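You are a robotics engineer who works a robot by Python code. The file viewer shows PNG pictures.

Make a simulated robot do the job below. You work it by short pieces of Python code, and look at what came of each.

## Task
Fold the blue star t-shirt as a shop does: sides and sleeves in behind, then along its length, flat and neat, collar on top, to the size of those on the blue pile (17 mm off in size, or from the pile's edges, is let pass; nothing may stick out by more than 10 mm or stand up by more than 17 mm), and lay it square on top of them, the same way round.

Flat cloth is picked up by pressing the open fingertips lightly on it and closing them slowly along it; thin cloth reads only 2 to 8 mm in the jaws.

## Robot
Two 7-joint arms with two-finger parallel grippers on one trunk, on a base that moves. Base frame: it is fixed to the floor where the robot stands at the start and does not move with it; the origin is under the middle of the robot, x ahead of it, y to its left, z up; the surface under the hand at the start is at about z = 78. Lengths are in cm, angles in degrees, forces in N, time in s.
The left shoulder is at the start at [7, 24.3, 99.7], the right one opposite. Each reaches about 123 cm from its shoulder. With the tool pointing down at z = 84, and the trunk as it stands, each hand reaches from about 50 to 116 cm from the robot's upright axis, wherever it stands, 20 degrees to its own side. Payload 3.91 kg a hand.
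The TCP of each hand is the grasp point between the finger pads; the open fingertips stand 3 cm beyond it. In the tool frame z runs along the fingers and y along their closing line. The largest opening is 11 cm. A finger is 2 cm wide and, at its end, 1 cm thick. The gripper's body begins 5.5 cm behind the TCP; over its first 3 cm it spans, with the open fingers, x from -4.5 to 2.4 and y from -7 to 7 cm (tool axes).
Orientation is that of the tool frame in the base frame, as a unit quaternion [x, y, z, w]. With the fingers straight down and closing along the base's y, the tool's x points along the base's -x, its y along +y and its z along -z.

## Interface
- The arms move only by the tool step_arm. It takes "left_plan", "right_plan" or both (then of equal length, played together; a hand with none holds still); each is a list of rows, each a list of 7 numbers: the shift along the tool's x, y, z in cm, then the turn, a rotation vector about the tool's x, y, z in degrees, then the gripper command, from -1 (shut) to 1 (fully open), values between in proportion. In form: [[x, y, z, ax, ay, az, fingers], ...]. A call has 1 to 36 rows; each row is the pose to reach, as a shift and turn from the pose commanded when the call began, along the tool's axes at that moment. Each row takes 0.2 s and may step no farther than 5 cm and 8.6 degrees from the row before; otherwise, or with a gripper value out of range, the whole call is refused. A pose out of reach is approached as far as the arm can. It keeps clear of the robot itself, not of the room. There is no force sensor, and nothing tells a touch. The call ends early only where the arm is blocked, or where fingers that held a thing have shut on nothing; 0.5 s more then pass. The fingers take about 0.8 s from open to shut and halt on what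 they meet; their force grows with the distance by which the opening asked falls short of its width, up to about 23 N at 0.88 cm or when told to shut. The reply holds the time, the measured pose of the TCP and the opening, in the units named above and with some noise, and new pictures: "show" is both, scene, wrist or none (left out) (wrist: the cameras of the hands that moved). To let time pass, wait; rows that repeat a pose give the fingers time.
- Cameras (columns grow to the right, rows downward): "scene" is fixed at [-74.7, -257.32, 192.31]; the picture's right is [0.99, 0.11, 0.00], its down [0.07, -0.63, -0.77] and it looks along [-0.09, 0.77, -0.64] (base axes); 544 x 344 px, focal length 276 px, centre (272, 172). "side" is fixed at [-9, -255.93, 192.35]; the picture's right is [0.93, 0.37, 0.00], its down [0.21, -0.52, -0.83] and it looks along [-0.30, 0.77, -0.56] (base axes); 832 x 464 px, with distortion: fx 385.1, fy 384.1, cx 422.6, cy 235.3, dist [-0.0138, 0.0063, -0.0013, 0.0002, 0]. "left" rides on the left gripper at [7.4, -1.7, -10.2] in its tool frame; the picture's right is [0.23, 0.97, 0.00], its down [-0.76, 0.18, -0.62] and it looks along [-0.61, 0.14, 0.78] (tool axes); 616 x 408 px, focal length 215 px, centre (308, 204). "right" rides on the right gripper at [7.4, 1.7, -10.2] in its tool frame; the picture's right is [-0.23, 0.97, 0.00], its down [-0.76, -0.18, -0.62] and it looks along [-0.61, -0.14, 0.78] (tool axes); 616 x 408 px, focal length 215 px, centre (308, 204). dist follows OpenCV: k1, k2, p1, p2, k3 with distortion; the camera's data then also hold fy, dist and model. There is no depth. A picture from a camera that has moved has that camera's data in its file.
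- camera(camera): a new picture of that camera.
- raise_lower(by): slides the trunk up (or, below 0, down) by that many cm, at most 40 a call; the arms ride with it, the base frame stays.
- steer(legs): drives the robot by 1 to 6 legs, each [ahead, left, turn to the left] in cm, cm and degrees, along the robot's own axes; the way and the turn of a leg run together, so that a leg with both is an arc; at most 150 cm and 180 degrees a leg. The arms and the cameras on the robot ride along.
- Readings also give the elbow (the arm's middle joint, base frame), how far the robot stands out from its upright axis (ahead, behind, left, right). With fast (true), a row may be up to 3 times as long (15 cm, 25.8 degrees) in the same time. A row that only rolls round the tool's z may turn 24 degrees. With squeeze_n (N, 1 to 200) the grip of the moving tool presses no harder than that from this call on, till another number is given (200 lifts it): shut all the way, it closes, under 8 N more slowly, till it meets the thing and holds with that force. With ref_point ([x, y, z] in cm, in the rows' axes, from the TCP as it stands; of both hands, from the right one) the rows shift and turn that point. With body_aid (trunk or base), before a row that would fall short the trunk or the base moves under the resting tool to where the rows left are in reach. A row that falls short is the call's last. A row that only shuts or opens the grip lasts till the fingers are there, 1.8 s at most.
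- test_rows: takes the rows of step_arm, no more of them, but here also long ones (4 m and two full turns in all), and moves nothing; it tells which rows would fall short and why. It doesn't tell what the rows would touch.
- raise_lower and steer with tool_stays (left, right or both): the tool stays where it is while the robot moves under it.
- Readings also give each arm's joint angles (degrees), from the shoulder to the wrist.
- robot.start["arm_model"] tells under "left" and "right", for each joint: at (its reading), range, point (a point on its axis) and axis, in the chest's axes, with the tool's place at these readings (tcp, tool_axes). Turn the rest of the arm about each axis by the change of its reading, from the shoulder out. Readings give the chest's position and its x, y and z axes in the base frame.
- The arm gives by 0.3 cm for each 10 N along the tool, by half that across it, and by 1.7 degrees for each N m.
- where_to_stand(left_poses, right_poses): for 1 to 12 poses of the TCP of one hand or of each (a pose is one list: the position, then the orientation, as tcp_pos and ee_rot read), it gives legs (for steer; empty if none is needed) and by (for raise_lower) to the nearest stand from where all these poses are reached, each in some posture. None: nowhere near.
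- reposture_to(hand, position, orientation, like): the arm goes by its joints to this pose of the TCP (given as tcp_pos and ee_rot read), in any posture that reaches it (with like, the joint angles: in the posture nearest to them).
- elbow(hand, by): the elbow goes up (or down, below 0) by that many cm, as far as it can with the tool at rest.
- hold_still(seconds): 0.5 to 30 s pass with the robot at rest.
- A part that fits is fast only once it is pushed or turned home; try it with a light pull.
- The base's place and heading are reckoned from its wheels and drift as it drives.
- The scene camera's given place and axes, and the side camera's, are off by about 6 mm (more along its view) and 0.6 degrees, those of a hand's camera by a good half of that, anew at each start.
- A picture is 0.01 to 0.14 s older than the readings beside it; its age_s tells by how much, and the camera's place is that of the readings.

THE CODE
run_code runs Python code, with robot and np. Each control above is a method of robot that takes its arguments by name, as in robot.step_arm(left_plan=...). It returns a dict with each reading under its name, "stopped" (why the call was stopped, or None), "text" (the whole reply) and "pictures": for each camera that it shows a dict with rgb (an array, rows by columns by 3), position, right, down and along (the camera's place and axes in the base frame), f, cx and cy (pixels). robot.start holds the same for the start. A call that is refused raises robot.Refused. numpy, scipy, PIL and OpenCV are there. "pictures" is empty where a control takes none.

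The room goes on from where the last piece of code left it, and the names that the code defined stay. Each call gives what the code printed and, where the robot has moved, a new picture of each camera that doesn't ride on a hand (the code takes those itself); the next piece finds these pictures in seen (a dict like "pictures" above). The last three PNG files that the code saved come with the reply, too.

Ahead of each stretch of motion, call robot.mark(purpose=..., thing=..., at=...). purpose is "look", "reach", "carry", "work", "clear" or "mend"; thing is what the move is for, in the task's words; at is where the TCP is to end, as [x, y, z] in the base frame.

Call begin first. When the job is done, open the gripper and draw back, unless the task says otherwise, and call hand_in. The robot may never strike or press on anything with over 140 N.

Request:
begin()

```text
The code runs in /workdir/runs/start0.
time_s: 0.0
left_tcp_pos: [62.85, 12.77, 105.44]
left_ee_rot: [0.0, 1.0, 0.001, -0.001]
left_grip_width: 11.0
left_joint angles: [114.4, 44.1, -89.5, 116.1, -66.8, 97.6, -106.4]
left_elbow: [44.7, 59.2, 116.8]
right_tcp_pos: [67.17, -34.57, 110.6]
right_ee_rot: [0.0, 1.0, 0.001, -0.001]
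right_grip_width: 11.0
right_joint angles: [135.4, 57.9, -113.1, 107.9, -63.5, 98.2, -132.8]
right_elbow: [30.3, -68.2, 121.2]
trunk travel left (down, up): [-44.2, 49.8]
robot x, y, heading: [0.04, -0.19, -0.2]
stands out: [73.0, 27.0, 67.0, 78.0]
chest position: [0.84, -0.12, 99.64]
chest axes: [[1.0, 0.0, -0.0085], [0.0, 1.0, 0.0012], [0.0085, -0.0012, 1.0]]
at 0 s; pictures: scene, side
```

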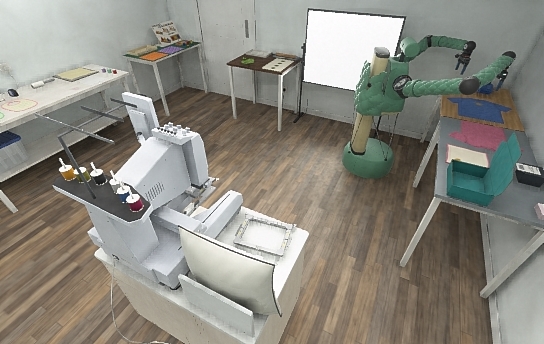

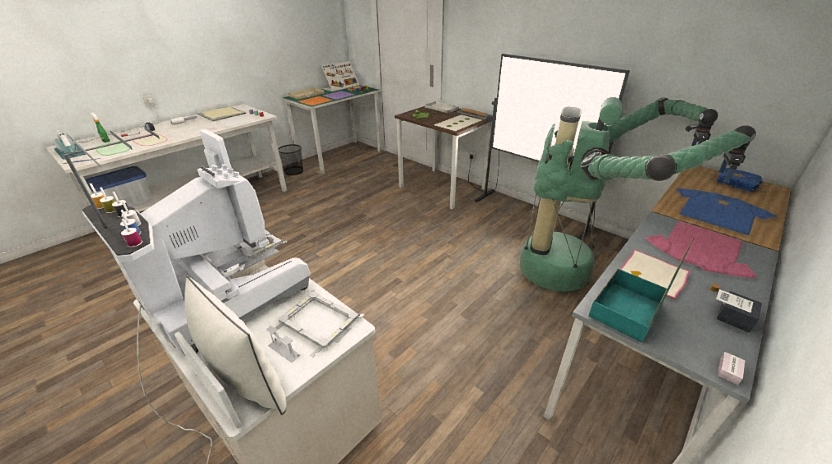

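```python
from PIL import Image
import numpy as np, cv2
P={}
for c in ['left','right','side','scene']:
    r=robot.camera(camera=c)
    p=r['pictures'][c]; P[c]=p
    print(c,{k:(v if k!='rgb' else v.shape) for k,v in p.items()})
def save(p,name,s=2,crop=None):
    im=Image.fromarray(p['rgb'] if isinstance(p,dict) else p)
    if crop: im=im.crop(crop)
    im=im.resize((int(im.width*s),int(im.height*s)),Image.LANCZOS); im.save(name)
save(P['left'],'l.png');save(P['right'],'r.png');save(P['side'],'s.png',5,(620,130,832,320))
print(robot.start.keys()); print(robot.start['arm_model'])
```

```text
left {'position': array([ 55.39,  10.99, 115.62]), 'right': array([-0.2283,  0.9736,  0.0025]), 'down': array([0.763 , 0.1773, 0.6215]), 'along': array([ 0.6047,  0.1438, -0.7833]), 'f': 215.2, 'cx': 308.0, 'cy': 204.0, 'age_s': 0.076, 'rgb': (408, 616, 3)}
right {'position': array([ 59.75, -32.86, 120.7 ]), 'right': array([0.227 , 0.9739, 0.0019]), 'down': array([ 0.7628, -0.179 ,  0.6214]), 'along': array([ 0.6055, -0.1396, -0.7836]), 'f': 215.2, 'cx': 308.0, 'cy': 204.0, 'age_s': 0.093, 'rgb': (408, 616, 3)}
side {'position': array([  -9.  , -255.93,  192.35]), 'right': array([0.9307, 0.3657, 0.    ]), 'down': array([ 0.2062, -0.5247, -0.826 ]), 'along': array([-0.3021,  0.7688, -0.5637]), 'f': 385.1, 'cx': 422.6, 'cy': 235.3, 'fy': 384.1, 'dist': array([-0.0138,  0.0063, -0.0013,  0.0002,  0.    ]), 'model': 'radial', 'age_s': 0.086, 'rgb': (464, 832, 3)}
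scene {'position': array([ -74.7 , -257.32,  192.31]), 'right': array([0.9935, 0.1141, 0.    ]), 'down': array([ 0.0725, -0.6315, -0.772 ]), 'along': array([-0.0881,  0.7669, -0.6356]), 'f': 275.8, 'cx': 272.0, 'cy': 172.0, 'age_s': 0.083, 'rgb': (344, 544, 3)}
dict_keys(['stopped', 'text', 'time_s', 'left_tcp_pos', 'left_ee_rot', 'left_grip_width', 'left_joint angles', 'left_elbow', 'right_tcp_pos', 'right_ee_rot', 'right_grip_width', 'right_joint angles', 'right_elbow', 'trunk travel left (down, up)', 'robot x, y, heading', 'stands out', 'chest position', 'chest axes', 'pictures', 'arm_model'])
{'left': {'at': [114.38, 44.1, -89.53, 116.09, -66.83, 97.61, -106.36], 'range': [[-66.0, 170.0], [-23.0, 147.0], [-147.0, 147.0], [2.0, 144.0], [-164.0, 164.0], [-115.0, 115.0], [-172.0, 172.0]], 'point': [[6.16, 15.7, 0.11], [6.16, 24.37, 0.1], [16.73, 35.66, 4.98], [43.72, 59.36, 17.5], [51.35, 45.32, 21.2], [60.76, 13.04, 25.88], [60.85, 13.04, 20.38]], 'axis': [[0.0, -1.0, 0.0012], [-0.4205, 0.0011, 0.9073], [-0.6515, -0.6963, -0.3012], [0.4257, -0.007, -0.9048], [-0.2774, 0.9508, -0.1378], [0.9593, 0.2819, 0.0144], [-0.0154, 0.0012, 0.9999]], 'slides': [False, False, False, False, False, False, False], 'tcp': [61.06, 13.02, 6.88], 'tool_axes': [[-0.9999, -0.0003, -0.0154], [-0.0003, 1.0, -0.0012], [0.0154, -0.0012, -0.9999]]}, 'right': {'at': [135.35, 57.87, -113.12, 107.89, -63.54, 98.24, -132.82], 'range': [[-66.0, 170.0], [-23.0, 147.0], [-147.0, 147.0], [2.0, 144.0], [-164.0, 164.0], [-115.0, 115.0], [-172.0, 172.0]], 'point': [[6.16, -15.47, 0.14], [6.16, -24.13, 0.15], [12.17, -37.87, 6.36], [29.25, -68.09, 21.89], [42.21, -58.93, 26.02], [64.98, -34.29, 31.22], [65.07, -34.3, 25.72]], 'axis': [[0.0, -1.0, 0.0012], [0.7173, -0.0008, -0.6967], [0.3705, -0.8464, 0.3825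], [-0.428, 0.2099, 0.8791], [0.6706, 0.7258, 0.1533], [-0.7331, 0.68, -0.0125], [0.016, -0.0012, -0.9999]], 'slides': [False, False, False, False, False, False, False], 'tcp': [65.28, -34.31, 12.22], 'tool_axes': [[-0.9999, 0.0005, -0.016], [0.0005, 1.0, -0.0012], [0.016, -0.0012, -0.9999]]}}
at 0 s; pictures: l.png, r.png, s.png
```

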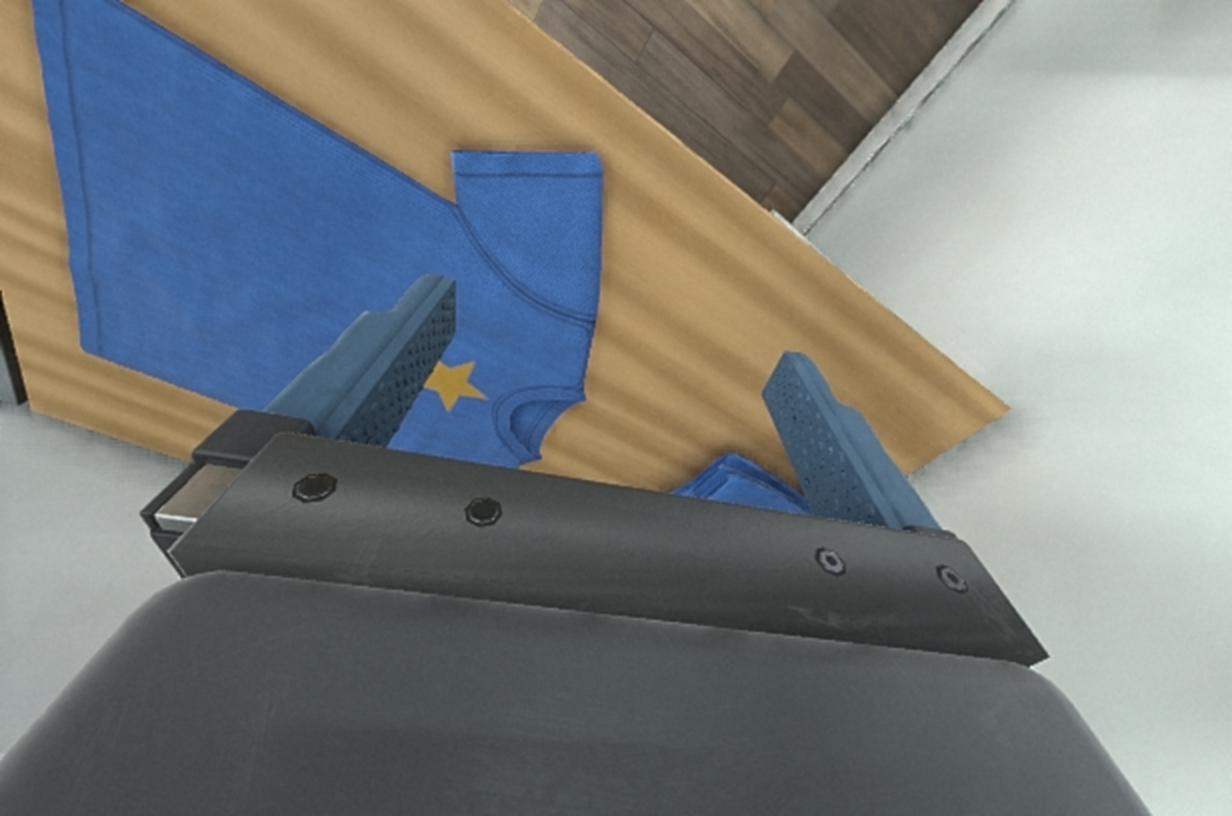

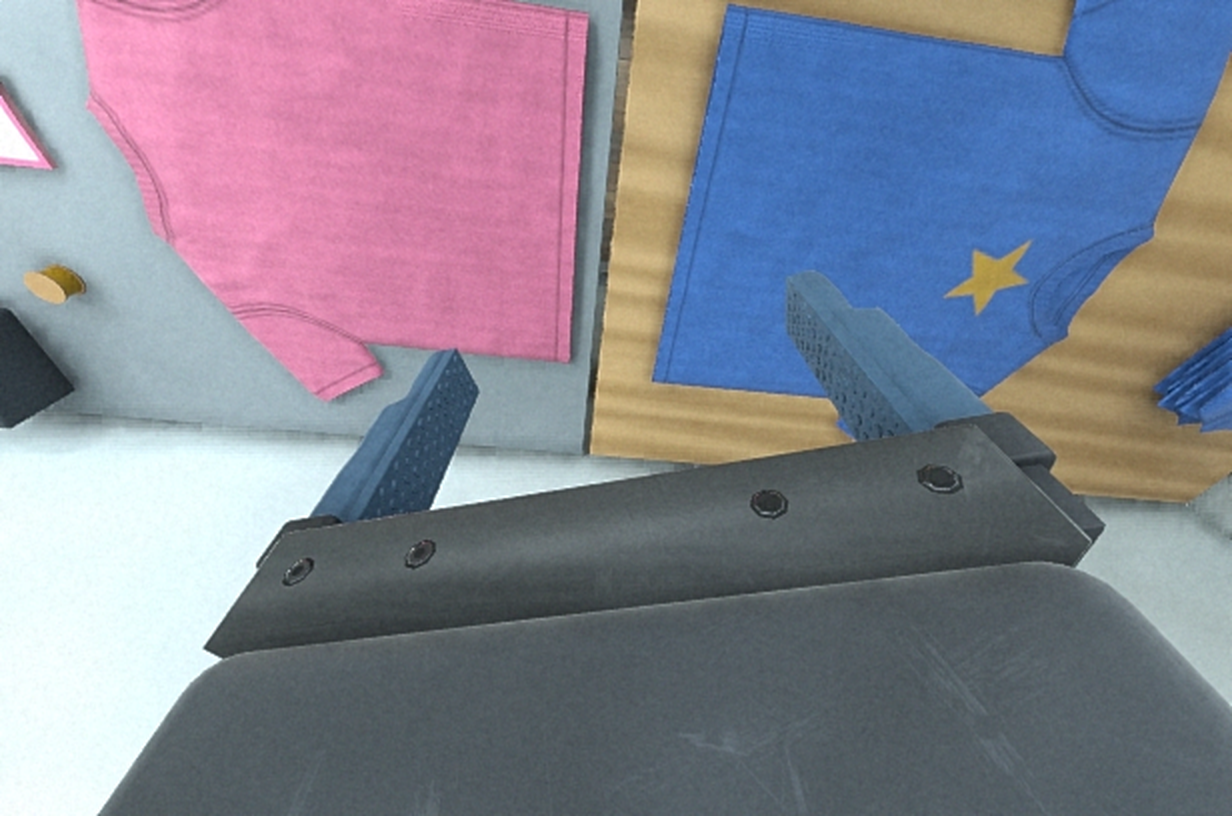

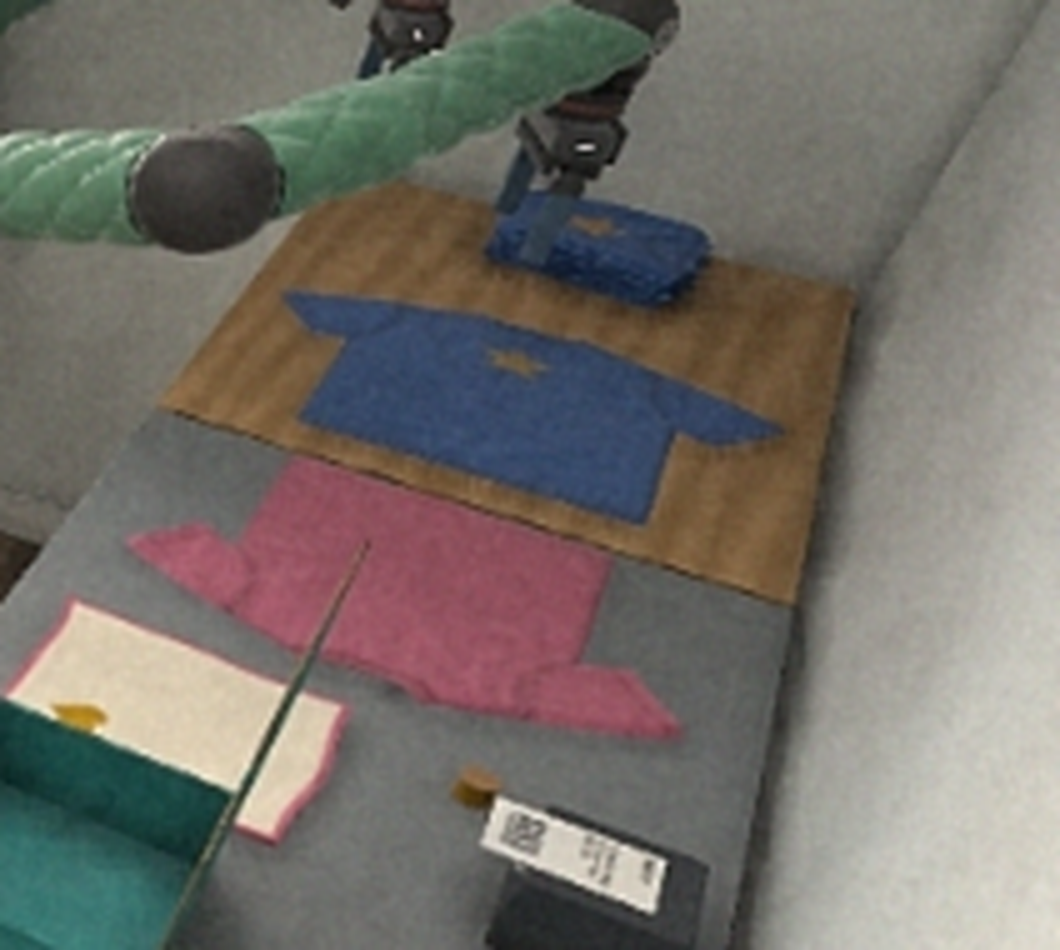

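```python
def proj(p,X):
    X=np.asarray(X,float); d=X-p['position']
    x=d@p['right'];y=d@p['down'];z=d@p['along']
    z=np.where(z>1e-3,z,1e-3)
    x=x/z;y=y/z
    if 'dist' in p:
        k1,k2,p1,p2,k3=p['dist'];r2=x*x+y*y;f=1+k1*r2+k2*r2**2+k3*r2**3
        x,y=x*f+2*p1*x*y+p2*(r2+2*x*x),y*f+p1*(r2+2*y*y)+2*p2*x*y
    return np.stack([p['f']*x+p['cx'],p.get('fy',p['f'])*y+p['cy']],-1)
def ray(p,u,v):
    if 'dist' in p:
        K=np.array([[p['f'],0,p['cx']],[0,p['fy'],p['cy']],[0,0,1]])
        x,y=cv2.undistortPoints(np.array([[[u,v]]],float),K,p['dist'])[0,0]
    else: x,y=(u-p['cx'])/p['f'],(v-p['cy'])/p['f']
    d=p['along']+x*p['right']+y*p['down'];return d/np.linalg.norm(d)
def bp(p,u,v,z=78):
    d=ray(p,u,v);return p['position']+d*(z-p['position'][2])/d[2]
def tri(obs):
    A=np.zeros((3,3));b=np.zeros(3)
    for p,u,v in obs:
        d=ray(p,u,v);M=np.eye(3)-np.outer(d,d);A+=M;b+=M@p['position']
    X=np.linalg.solve(A,b)
    return X,[np.round(proj(p,X)-[u,v],1) for p,u,v in obs]
def ortho(p,z=78,xr=(35,125),yr=(-45,65),s=10,grid=10,name=None):
    # picture up = +x, picture left = +y
    xs=xr[1]-(np.arange(int((xr[1]-xr[0])*s))+.5)/s; ys=yr[1]-(np.arange(int((yr[1]-yr[0])*s))+.5)/s
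    Y,X=np.meshgrid(ys,xs); uv=proj(p,np.stack([X,Y,np.full_like(X,z)],-1)).astype(np.float32)-0.5
    im=cv2.remap(p['rgb'],uv[...,0],uv[...,1],cv2.INTER_CUBIC)
    if grid:
        ov=im.copy()
        for x in np.arange(np.ceil(xr[0]/grid)*grid,xr[1],grid):
            r=int((xr[1]-x)*s);cv2.line(ov,(0,r),(im.shape[1],r),(255,255,255),1);cv2.putText(im,'%g'%x,(2,r-2),0,.45,(255,0,0),1);cv2.putText(ov,'%g'%x,(2,r-2),0,.45,(255,0,0),1)
        for y in np.arange(np.ceil(yr[0]/grid)*grid,yr[1],grid):
            c=int((yr[1]-y)*s);cv2.line(ov,(c,0),(c,im.shape[0]),(255,255,255),1);cv2.putText(im,'%g'%y,(c+2,12),0,.45,(255,0,0),1);cv2.putText(ov,'%g'%y,(c+2,12),0,.45,(255,0,0),1)
        im=cv2.addWeighted(im,.65,ov,.35,0)
    if name: Image.fromarray(im).save(name)
    return im
P0=dict(P)
for c in ['left','right','side']: ortho(P[c],name='o_%s.png'%c)
```

```text
at 0 s; pictures: o_left.png, o_right.png, o_side.png
```

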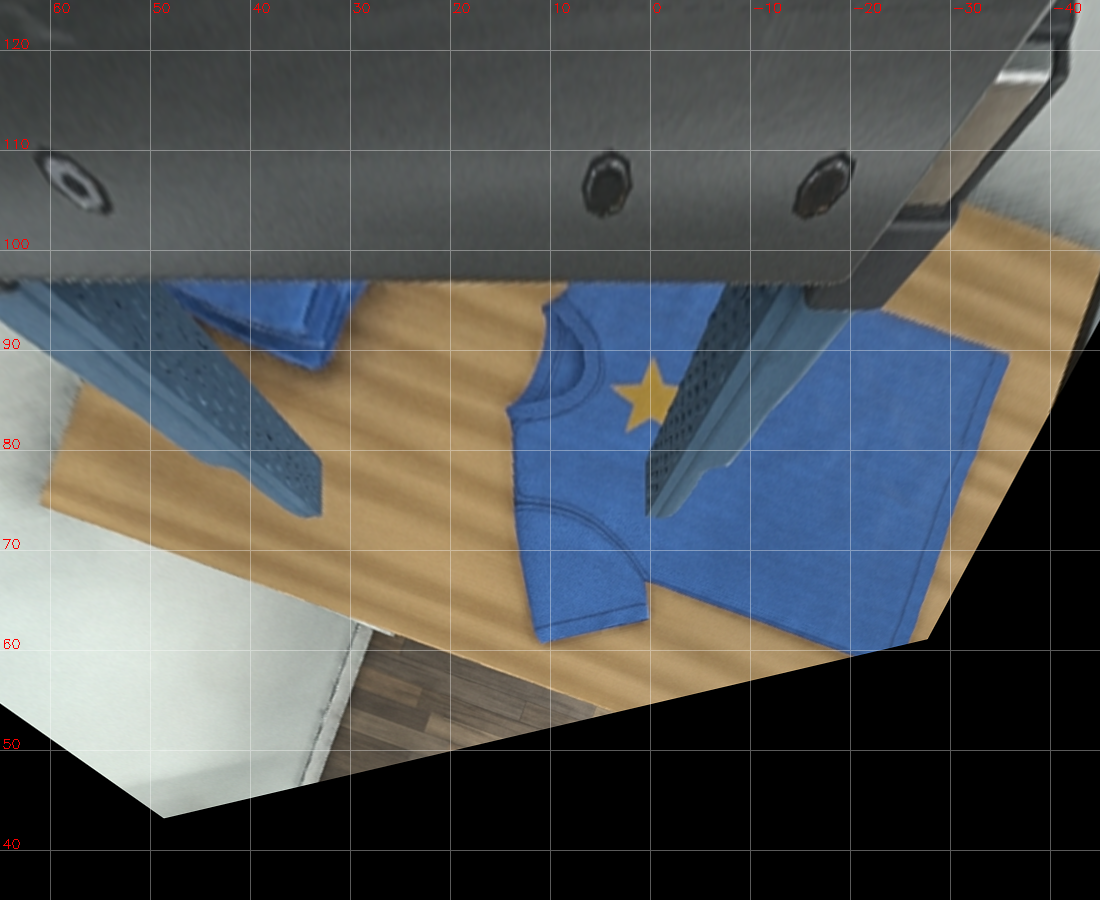

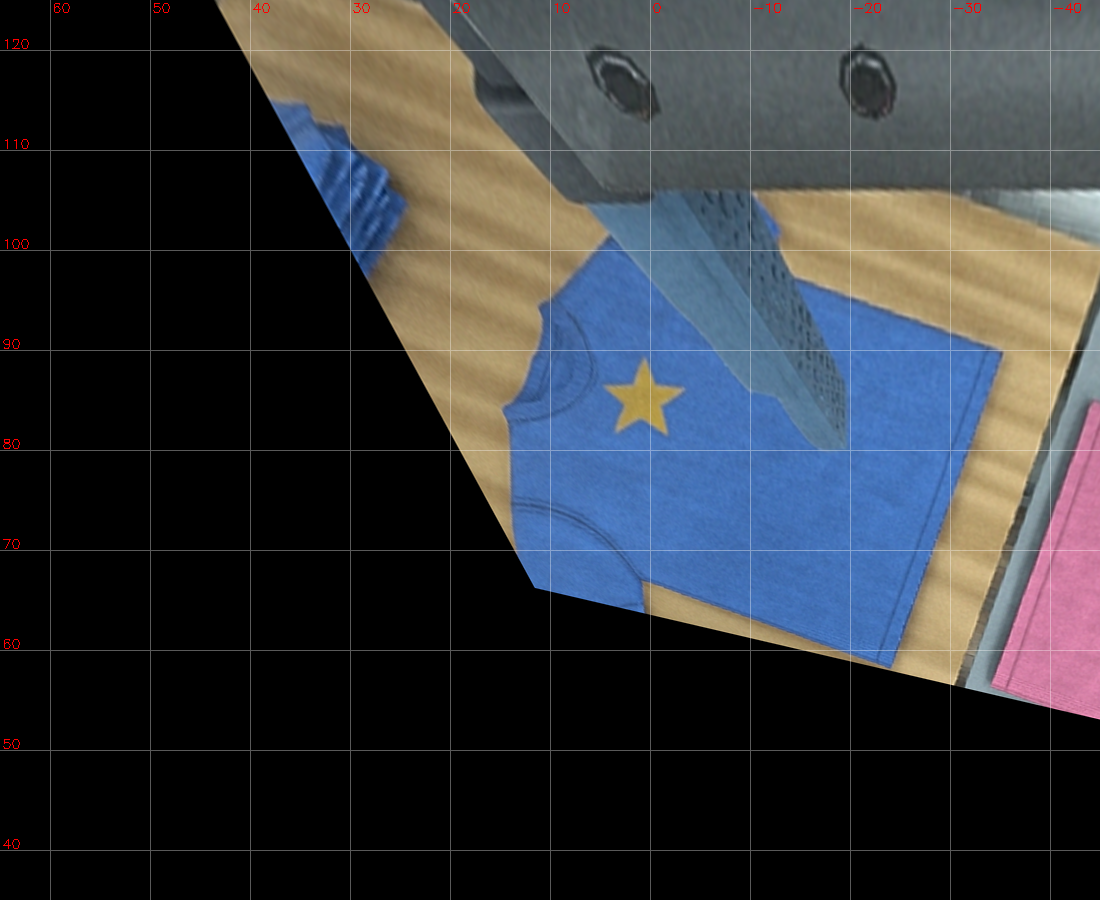

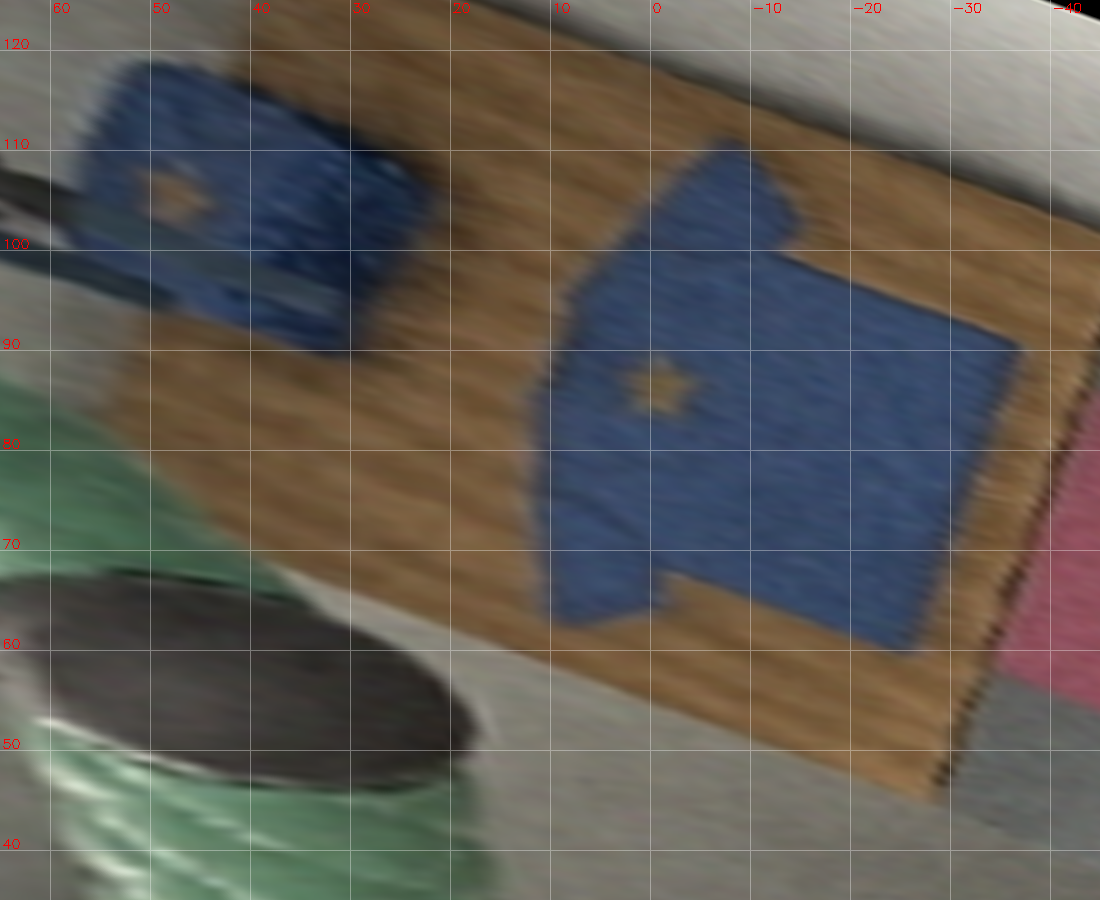

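```python
def avg(c,n=6):
    ps=[robot.camera(camera=c)['pictures'][c] for i in range(n)]
    p=dict(ps[-1]); p['rgb']=np.mean([q['rgb'].astype(float) for q in ps],0).round().astype(np.uint8)
    for k in ['position','right','down','along']: p[k]=np.mean([q[k] for q in ps],0)
    return p
for c in ['left','right','side','scene']: P0[c]=avg(c)
save(P0['left'],'l.png',6,(210,60,420,270));save(P0['right'],'r.png',6,(460,40,616,240));save(P0['side'],'s.png',10,(690,150,800,240))
print(robot.test_rows(left_plan=[[0,0,5,0,0,0,1]])['text'])
```

```text
every row is in reach
at 0 s; pictures: scene, side, l.png, r.png, s.png
```

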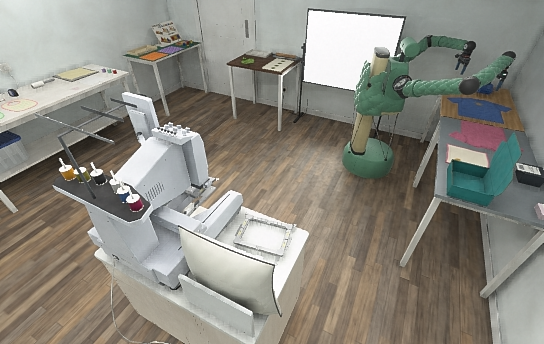

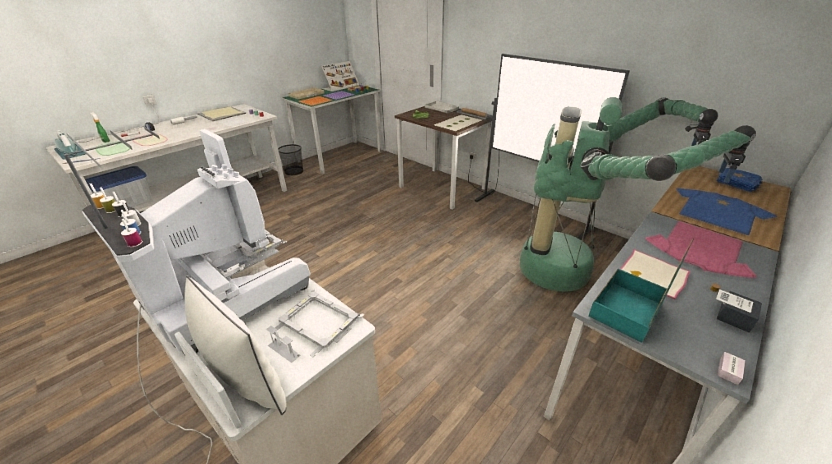

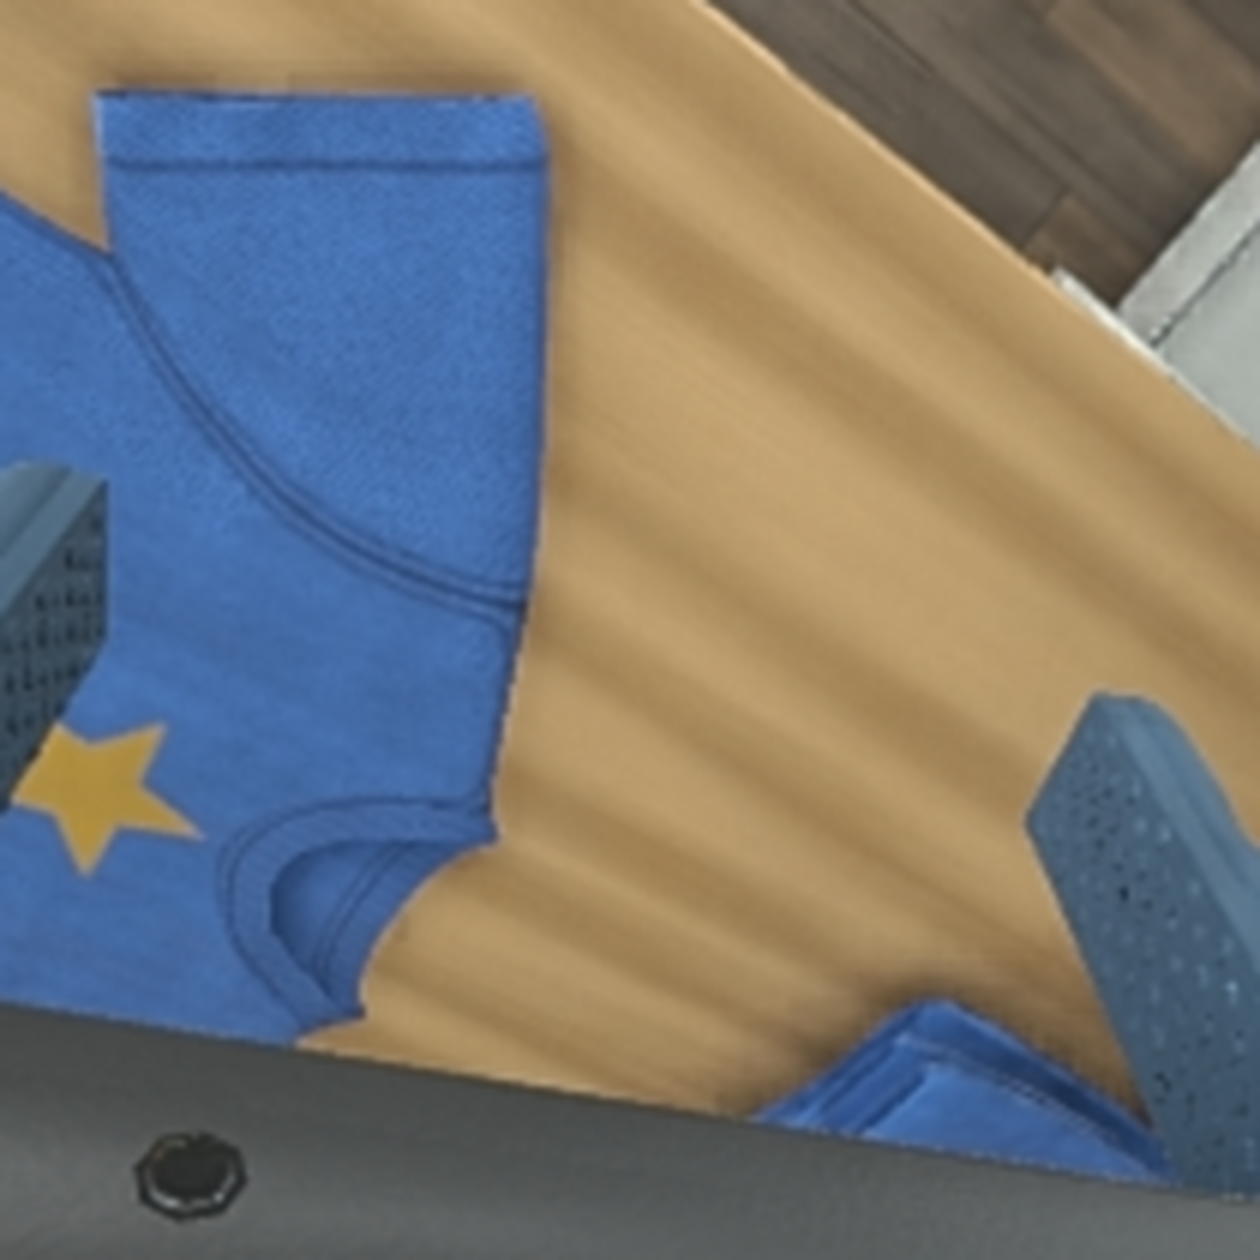

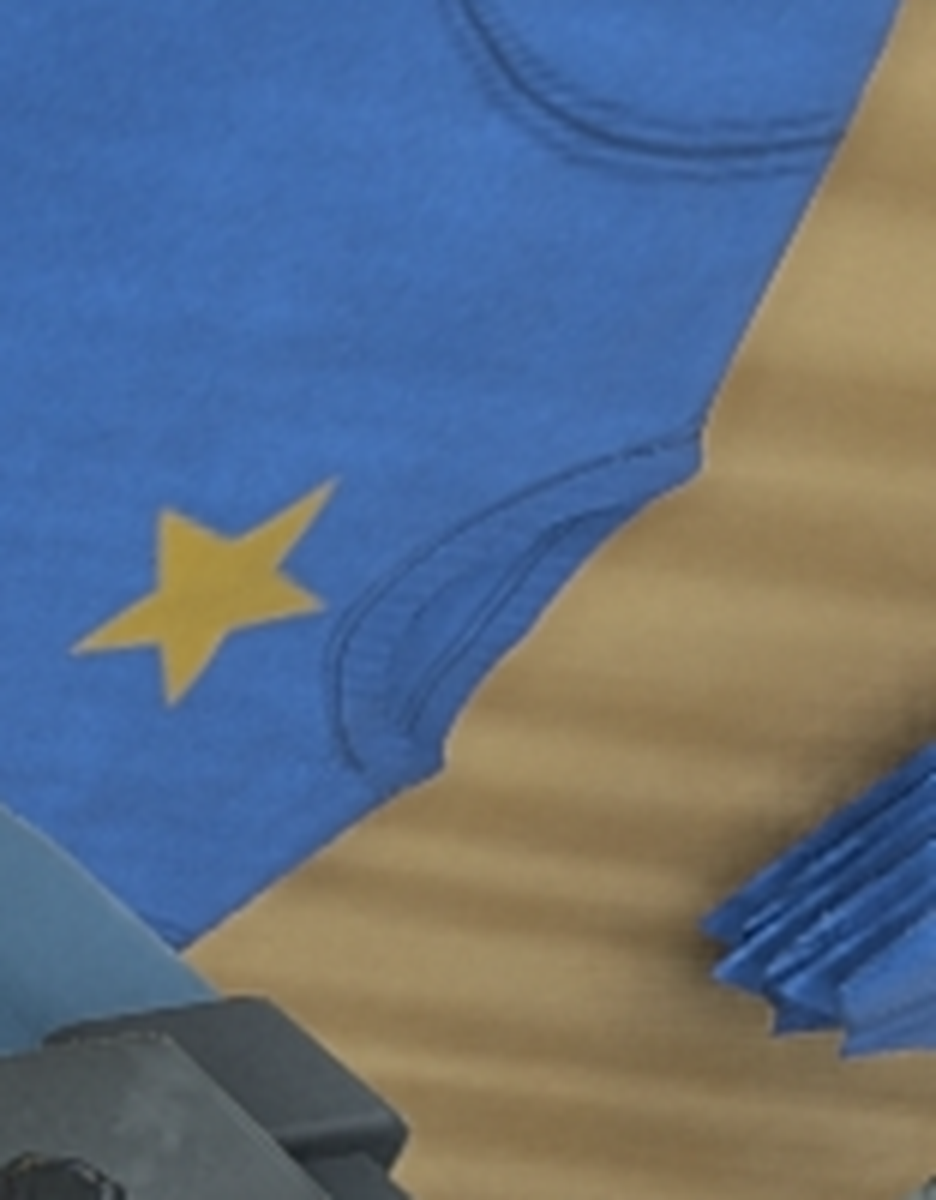

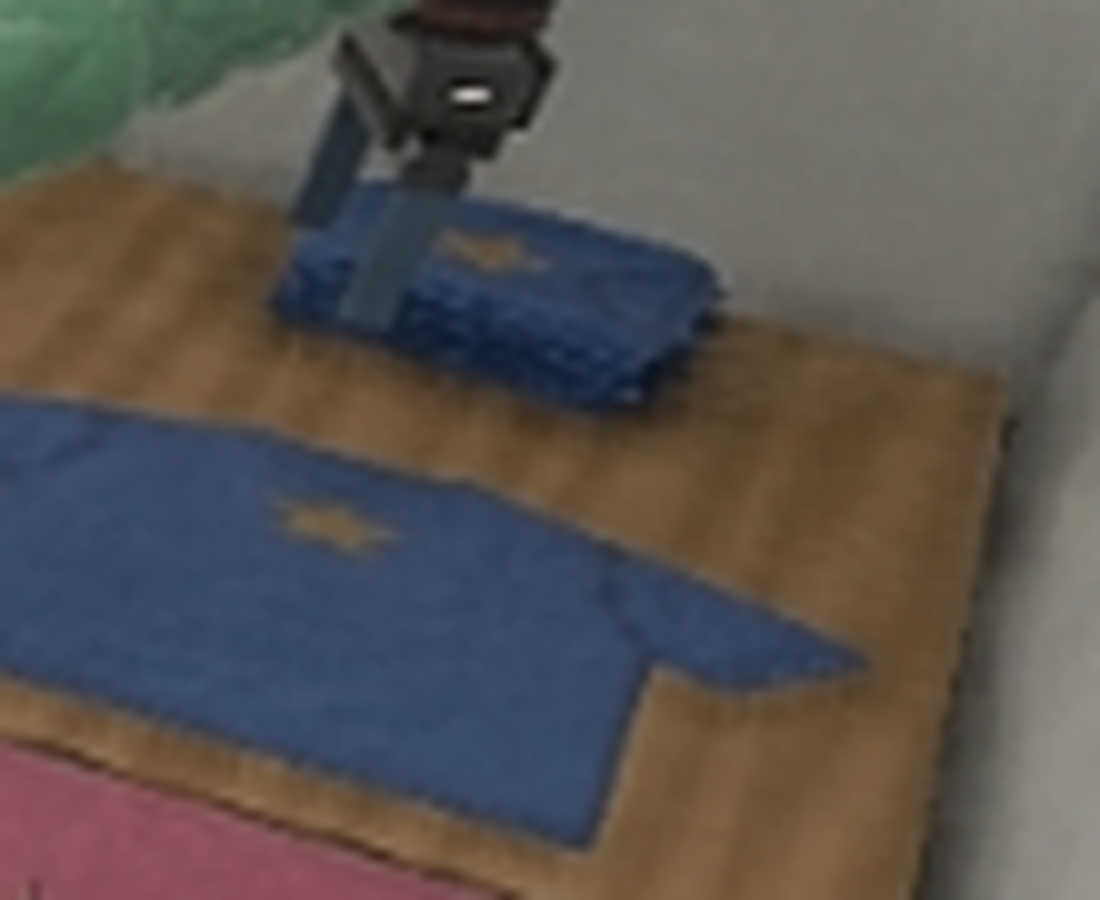

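```python
from scipy.spatial.transform import Rotation as Ro, Slerp
from scipy.optimize import least_squares
TH=np.radians(-19.46)
RT=Ro.from_euler('z',TH)
def W(p): return RT.apply(np.asarray(p,float))      # table (v,u,z) -> base
def T(p): return RT.inv().apply(np.asarray(p,float)) # base -> table
R0=Ro.from_quat([0,1,0,0])
def ori(yaw,tv=0,tu=0):
    # yaw: heading of camera view (tool -x) from +v; fingers lean toward +v by tv, toward +u by tu
    return RT*Ro.from_rotvec(np.radians([tu,-tv,0]))*Ro.from_euler('z',yaw,degrees=True)*R0
def orthoT(p,z=78.4,vr=(45,115),ur=(-15,85),s=11,grid=10,name=None,pts=None):
    vs=vr[1]-(np.arange(int((vr[1]-vr[0])*s))+.5)/s; us=ur[1]-(np.arange(int((ur[1]-ur[0])*s))+.5)/s
    U,V=np.meshgrid(us,vs); X=W(np.stack([V,U,np.full_like(V,z)],-1).reshape(-1,3)).reshape(V.shape+(3,))
    uv=proj(p,X).astype(np.float32)-0.5
    im=cv2.remap(p['rgb'],uv[...,0],uv[...,1],cv2.INTER_CUBIC)
    if grid:
        ov=im.copy();L=[]
        for x in np.arange(np.ceil(vr[0]/grid)*grid,vr[1],grid):
            r=int((vr[1]-x)*s);cv2.line(ov,(0,r),(im.shape[1],r),(255,255,255),1);L.append(('%g'%x,(2,r-2)))
        for y in np.arange(np.ceil(ur[0]/grid)*grid,ur[1],grid):
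            c=int((ur[1]-y)*s);cv2.line(ov,(c,0),(c,im.shape[0]),(255,255,255),1);L.append(('%g'%y,(c+2,12)))
        im=cv2.addWeighted(im,.7,ov,.3,0)
        for t,o in L: cv2.putText(im,t,o,0,.45,(255,0,0),1)
    if pts is not None:
        for q in pts: cv2.circle(im,(int((ur[1]-q[1])*s),int((vr[1]-q[0])*s)),3,(255,0,0),-1)
    if name: Image.fromarray(im).save(name)
    return im
AM=robot.start['arm_model']
def fk(h,q,st):
    m=AM[h];Rc=np.array(st['chest axes']).T;pc=np.array(st['chest position'])
    R=np.eye(3);t=np.zeros(3);pts=[]
    for i in range(7):
        a=np.array(m['axis'][i]);a=a/np.linalg.norm(a);p=np.array(m['point'][i])
        pts.append(R@p+t)
        Ri=Ro.from_rotvec(a*np.radians(q[i]-m['at'][i])).as_matrix()
        t=R@(p-Ri@p)+t;R=R@Ri
    return Rc@(R@np.array(m['tcp'])+t)+pc,Rc@R@np.array(m['tool_axes']).T,[Rc@p+pc for p in pts]
def ik(h,pos,rot,q0,st):
    lo,hi=np.array(AM[h]['range']).T; q0=np.array(q0,float)
    def f(q):
        p,R,_=fk(h,q,st);return np.r_[p-pos,np.degrees(Ro.from_matrix(R@rot.as_matrix().T).as_rotvec())*.5,(q-q0)*.01]
    s=least_squares(f,np.clip(q0,lo+1,hi-1),bounds=(lo,hi));return s.x,np.linalg.norm(s.fun[:6])
st=robot.start
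for h in ['left','right']:
    p,R,pts=fk(h,st[h+'_joint angles'],st);print(p.round(2),T(pts[3]).round(1))
p=P0['left']
print('wall foot',T(bp(p,795/2,224/2,0)),T(bp(p,980/2,0,0)))
print('table corner',T(bp(p,1009/2,408/2,78)),T(bp(p,905/2,473/2,78)))
p=P0['side']
for n,uv in dict(wb_foot=(476,201),wb_leg=(487,193),wb_leg2=(590,230)).items(): print(n,T(bp(p,*uv,0)))
orthoT(P0['left'],name='a.png');orthoT(P0['right'],name='b.png');orthoT(P0['side'],name='c.png')
```

```text
[ 61.94  12.88 106.06] [ 22.4  70.7 116.9]
[ 66.2  -34.44 111.32] [ 51.3 -54.3 121.2]
wall foot [50.27736093 84.75792171  0.        ] [ 1.30771978 83.62773352  0.        ]
table corner [49.98678737 82.07966068 78.        ] [62.76683255 81.65483708 78.        ]
wb_foot [-107.39669965   51.33808866    0.        ]
wb_leg [-108.43816448   73.32015447    0.        ]
wb_leg2 [ 1.29870624 74.35538682  0.        ]
at 0 s; pictures: a.png, b.png, c.png
```

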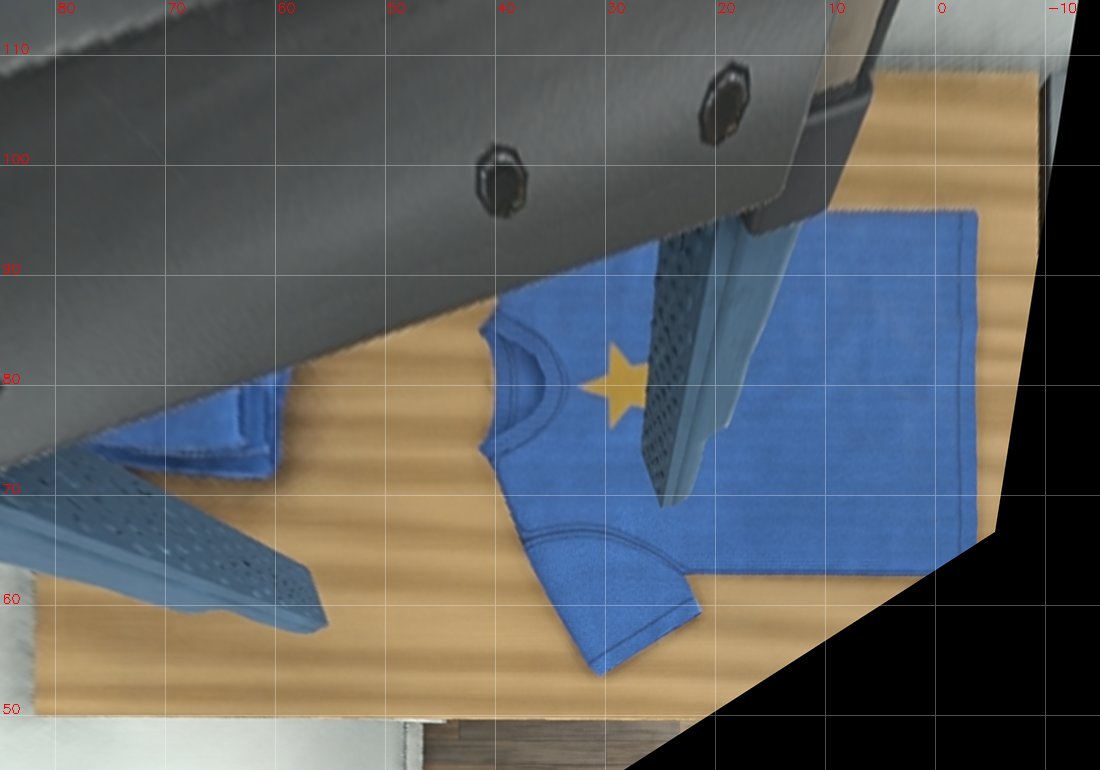

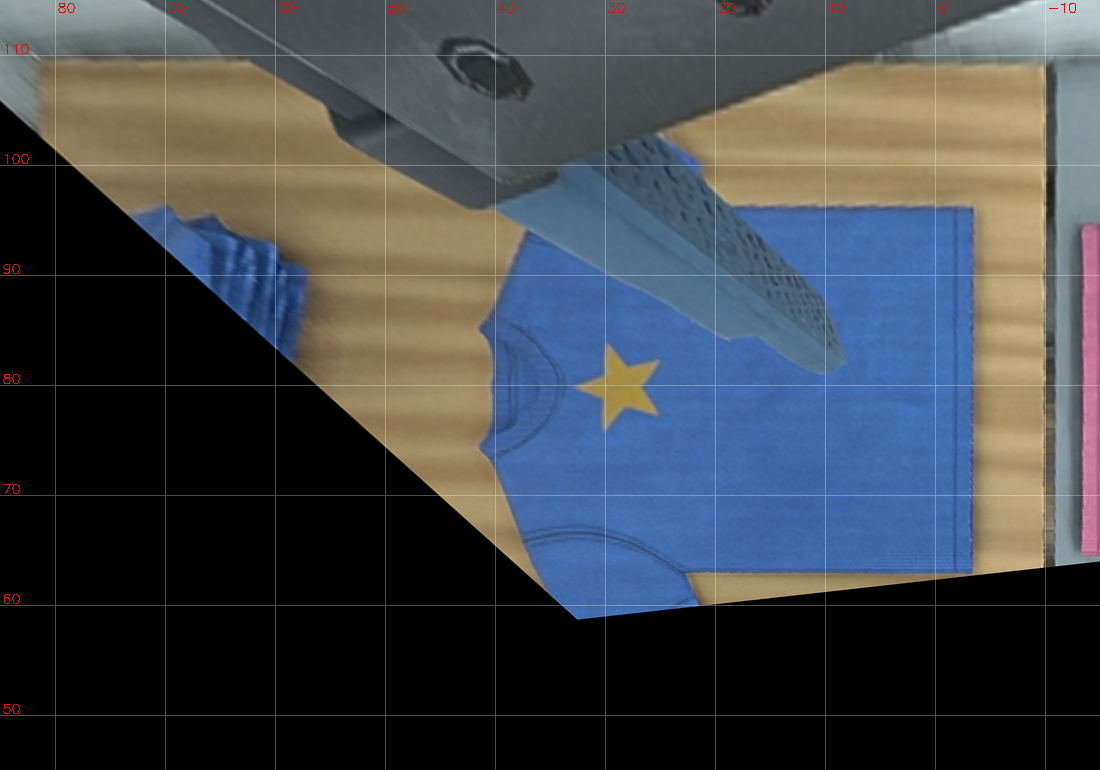

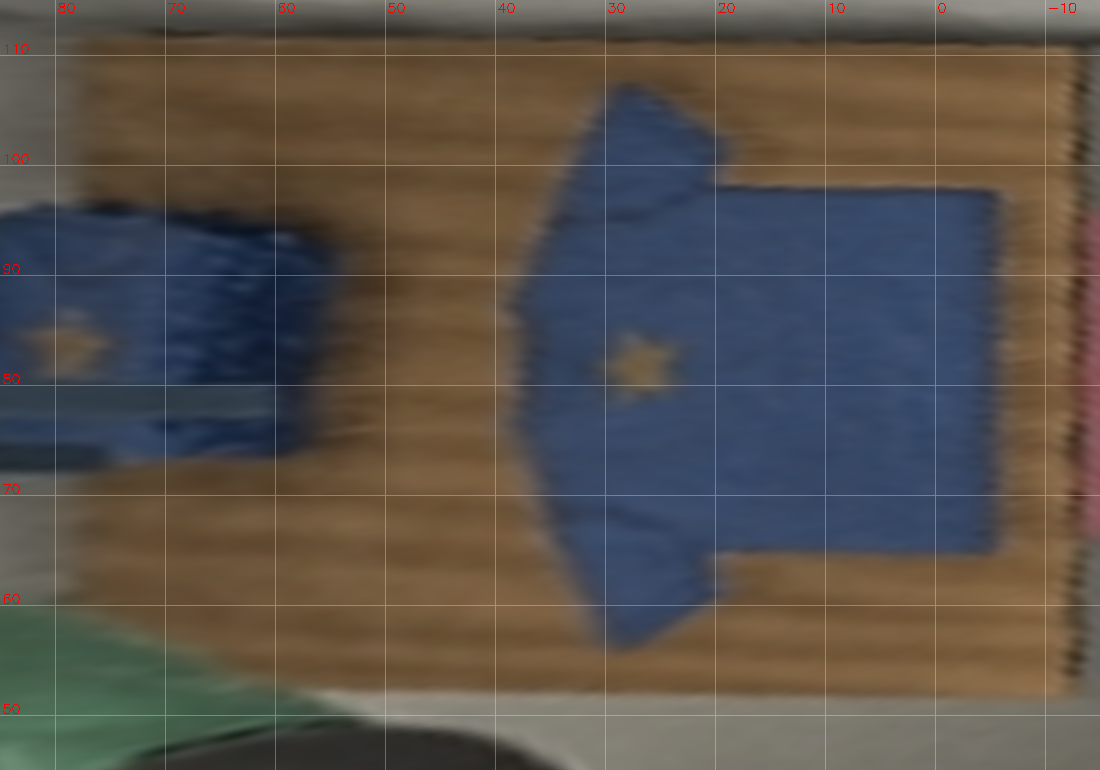

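```python
CMD={h:[np.array(st[h+'_tcp_pos']),Ro.from_quat(st[h+'_ee_rot']),1.0] for h in ['left','right']}
S={'st':robot.start}
def gw(w): return float(np.clip(w/11*2-1,-1,1))
def tip2tcp(tip,R): return W(tip)-R.apply([0,0,3.0])
def tipof(h): return T(CMD[h][0]+CMD[h][1].apply([0,0,3.0]))
def ease(n):
    t=np.arange(1,n+1)/n; return 0.5*t+0.5*(3*t*t-2*t**3)
def seg(h,tip,R,w=None,n=10,start=None,lin=False):
    # straight move of the fingertip point (table frame); list of (tip,R,g)
    t0,Ra,g0=start if start else (tipof(h),CMD[h][1],CMD[h][2])
    g1=g0 if w is None else gw(w); R=Ra if R is None else R
    sl=Slerp([0,1],Ro.concatenate([Ra,R]))
    return [(t0+(np.array(tip,float)-t0)*s,sl(min(s,1)),g0+(g1-g0)*s) for s in (np.arange(1,n+1)/n if lin else ease(n))]
def rows(h,path):
    p0,Ra,_=CMD[h]
    return [[float(x) for x in np.r_[Ra.inv().apply(tip2tcp(t,R)-p0),np.degrees((Ra.inv()*R).as_rotvec()),np.clip(g,-1,1)]] for t,R,g in path]
def predict(h,path,every=3,q=None,stt=None):
    stt=stt or S['st'];q=np.array(stt[h+'_joint angles']) if q is None else q
    for i,(t,R,g) in enumerate(path):
        q,e=ik(h,tip2tcp(t,R),R,q,stt)
        if i%every==every-1 or i==len(path)-1:
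            pts=fk(h,q,stt)[2];print(h[0],i,np.round(t,1),'q',q.round(0),'err %.1f'%e,'elb',T(pts[3]).round(0))
    return q
def test(L=None,R=None):
    k={}
    if L:k['left_plan']=rows('left',L)
    if R:k['right_plan']=rows('right',R)
    print(robot.test_rows(**k)['text'])
def status(r):
    S['st']=r
    print('t',r['time_s'],'stopped:',r['stopped'])
    for h in ['left','right']:
        Rm=Ro.from_quat(r[h+'_ee_rot']);tip=T(np.array(r[h+'_tcp_pos'])+Rm.apply([0,0,3.]))
        print(h,'tip',tip.round(2),'d',(tip-tipof(h)).round(2),'drot %.1f'%np.degrees((Rm*CMD[h][1].inv()).magnitude()),'w',r[h+'_grip_width'],'q',np.round(r[h+'_joint angles']).astype(int),'elb',T(r[h+'_elbow']).round(0))
def go(L=None,R=None,**kw):
    k={}
    if L:k['left_plan']=rows('left',L)
    if R:k['right_plan']=rows('right',R)
    r=robot.step_arm(**k,**kw)
    for h,p in (('left',L),('right',R)):
        if p: CMD[h]=[tip2tcp(p[-1][0],p[-1][1]),p[-1][1],p[-1][2]]
    status(r)
    if r['stopped']: print(r['text'])
    return r
def mark(purpose,thing,path): robot.mark(purpose=purpose,thing=thing,at=[round(float(x),1) for x in tip2tcp(path[-1][0],path[-1][1])])
print(tipof('left'),tipof('right'))
L=seg('left',[83,53,104],ori(88,0,16),w=11,n=14)
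R=seg('right',[87,3,101],ori(-90),w=11,n=14)
predict('left',L);predict('right',R);test(L,R)
```

```text
[ 54.99768502  32.98255836 102.440012  ] [ 74.84216099 -10.21390878 107.600012  ]
l 2 [ 59.7  36.3 102.7] q [ 114.   42.  -92.  109.  -71.   98. -101.] err 0.0 elb [ 24.  70. 117.]
l 5 [ 66.5  41.2 103.1] q [115.  39. -96.  99. -76.  99. -93.] err 0.0 elb [ 26.  68. 118.]
l 8 [ 73.9  46.5 103.5] q [ 115.   35. -100.   87.  -81.  100.  -84.] err 0.0 elb [ 29.  66. 119.]
l 11 [ 80.2  51.  103.8] q [ 114.   29. -102.   74.  -84.  101.  -77.] err 0.0 elb [ 33.  62. 119.]
l 13 [ 83.  53. 104.] q [ 113.   26. -104.   67.  -85.  101.  -75.] err 0.0 elb [ 35.  60. 119.]
r 2 [ 76.9  -8.  106.5] q [ 134.   54. -116.  104.  -64.   95. -116.] err 0.0 elb [ 53. -52. 122.]
r 5 [ 79.8  -4.8 104.9] q [ 133.   50. -119.  100.  -63.   91.  -91.] err 0.0 elb [ 55. -48. 124.]
r 8 [ 83.1  -1.3 103.1] q [ 132.   44. -123.   96.  -61.   87.  -64.] err 0.0 elb [ 56. -44. 126.]
r 11 [ 85.8   1.7 101.7] q [ 132.   40. -126.   91.  -59.   84.  -42.] err 0.0 elb [ 58. -39. 127.]
r 13 [ 87.   3. 101.] q [ 131.   37. -127.   89.  -58.   83.  -32.] err 0.0 elb [ 58. -38. 127.]
every row is in reach
at 0 s; pictures: scene, side
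```

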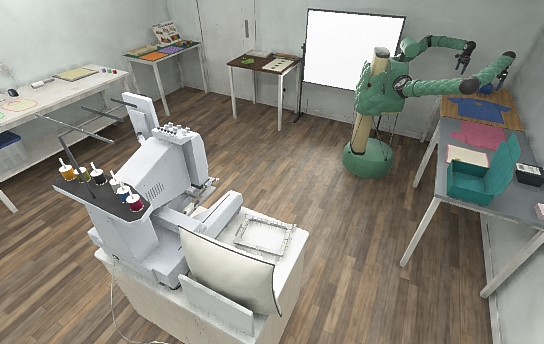

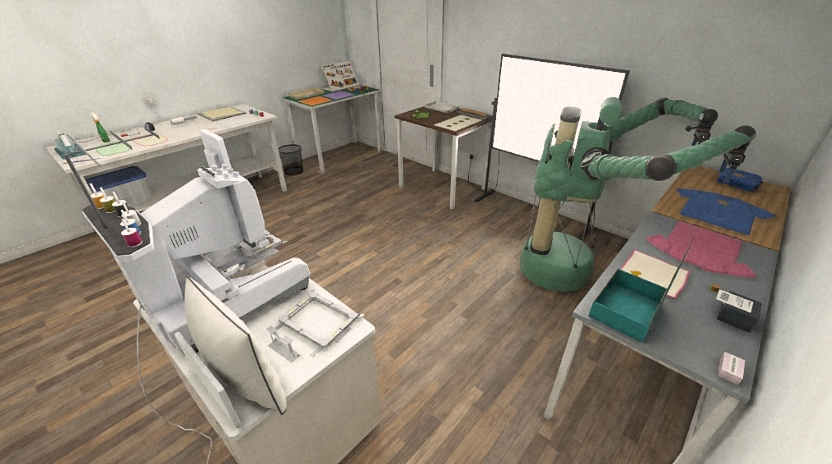

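```python
mark('look','blue pile',L)
r=go(L,R)
P1={c:avg(c,4) for c in ['left','right','side']}
save(P1['left'],'l.png');save(P1['right'],'r.png')
orthoT(P1['left'],z=84,vr=(65,100),ur=(50,85),s=28,grid=5,name='a.png')
```

```text
Traceback (most recent call last):
  File "code6", line 2, in <module>
    r=go(L,R)
  File "code5", line 39, in go
    r=robot.step_arm(**k,**kw)
Refused: row 5 steps farther than a row can; nothing moved
at 0 s; pictures: scene, side
```

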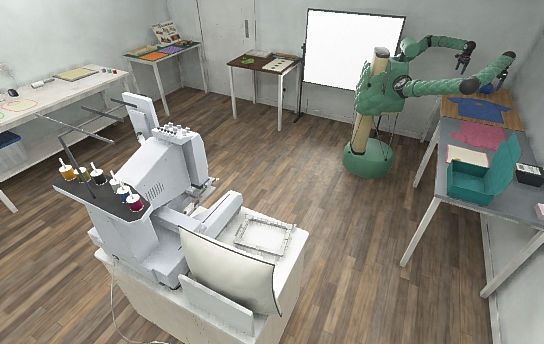

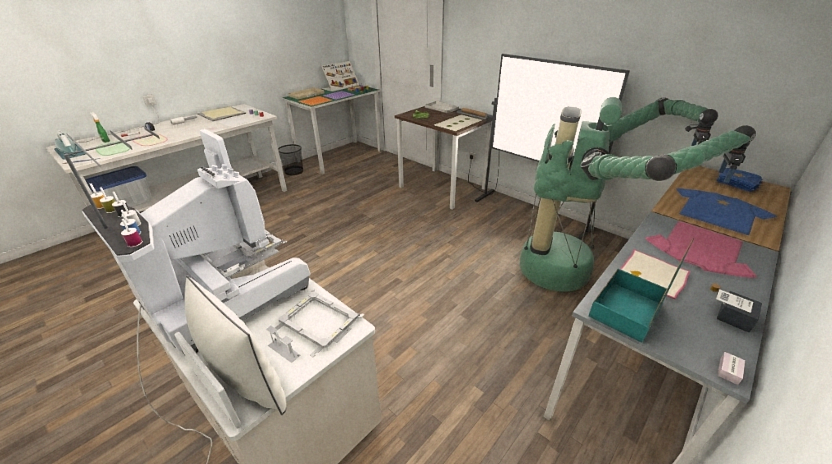

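```python
L=seg('left',[83,53,104],ori(88,0,16),w=11,n=17)
R=seg('right',[87,3,101],ori(-90),w=11,n=17)
mark('look','blue pile',L)
r=go(L,R)
P1={c:avg(c,4) for c in ['left','right','side']}
save(P1['left'],'l.png');save(P1['right'],'r.png')
orthoT(P1['left'],z=84,vr=(65,100),ur=(50,85),s=28,grid=5,name='a.png')
```

```text
t 4.6 stopped: None
left tip [ 82.94  53.13 104.07] d [-0.06  0.13  0.07] drot 0.2 w 11.0 q [ 115   28 -103   69  -85  101  -74] elb [ 34.  61. 120.]
right tip [ 86.84   3.03 101.16] d [-0.16  0.03  0.16] drot 0.3 w 11.0 q [ 130   40 -123   90  -61   85  -30] elb [ 58. -39. 126.]
at 5 s; pictures: scene, side, l.png, r.png, a.png
```

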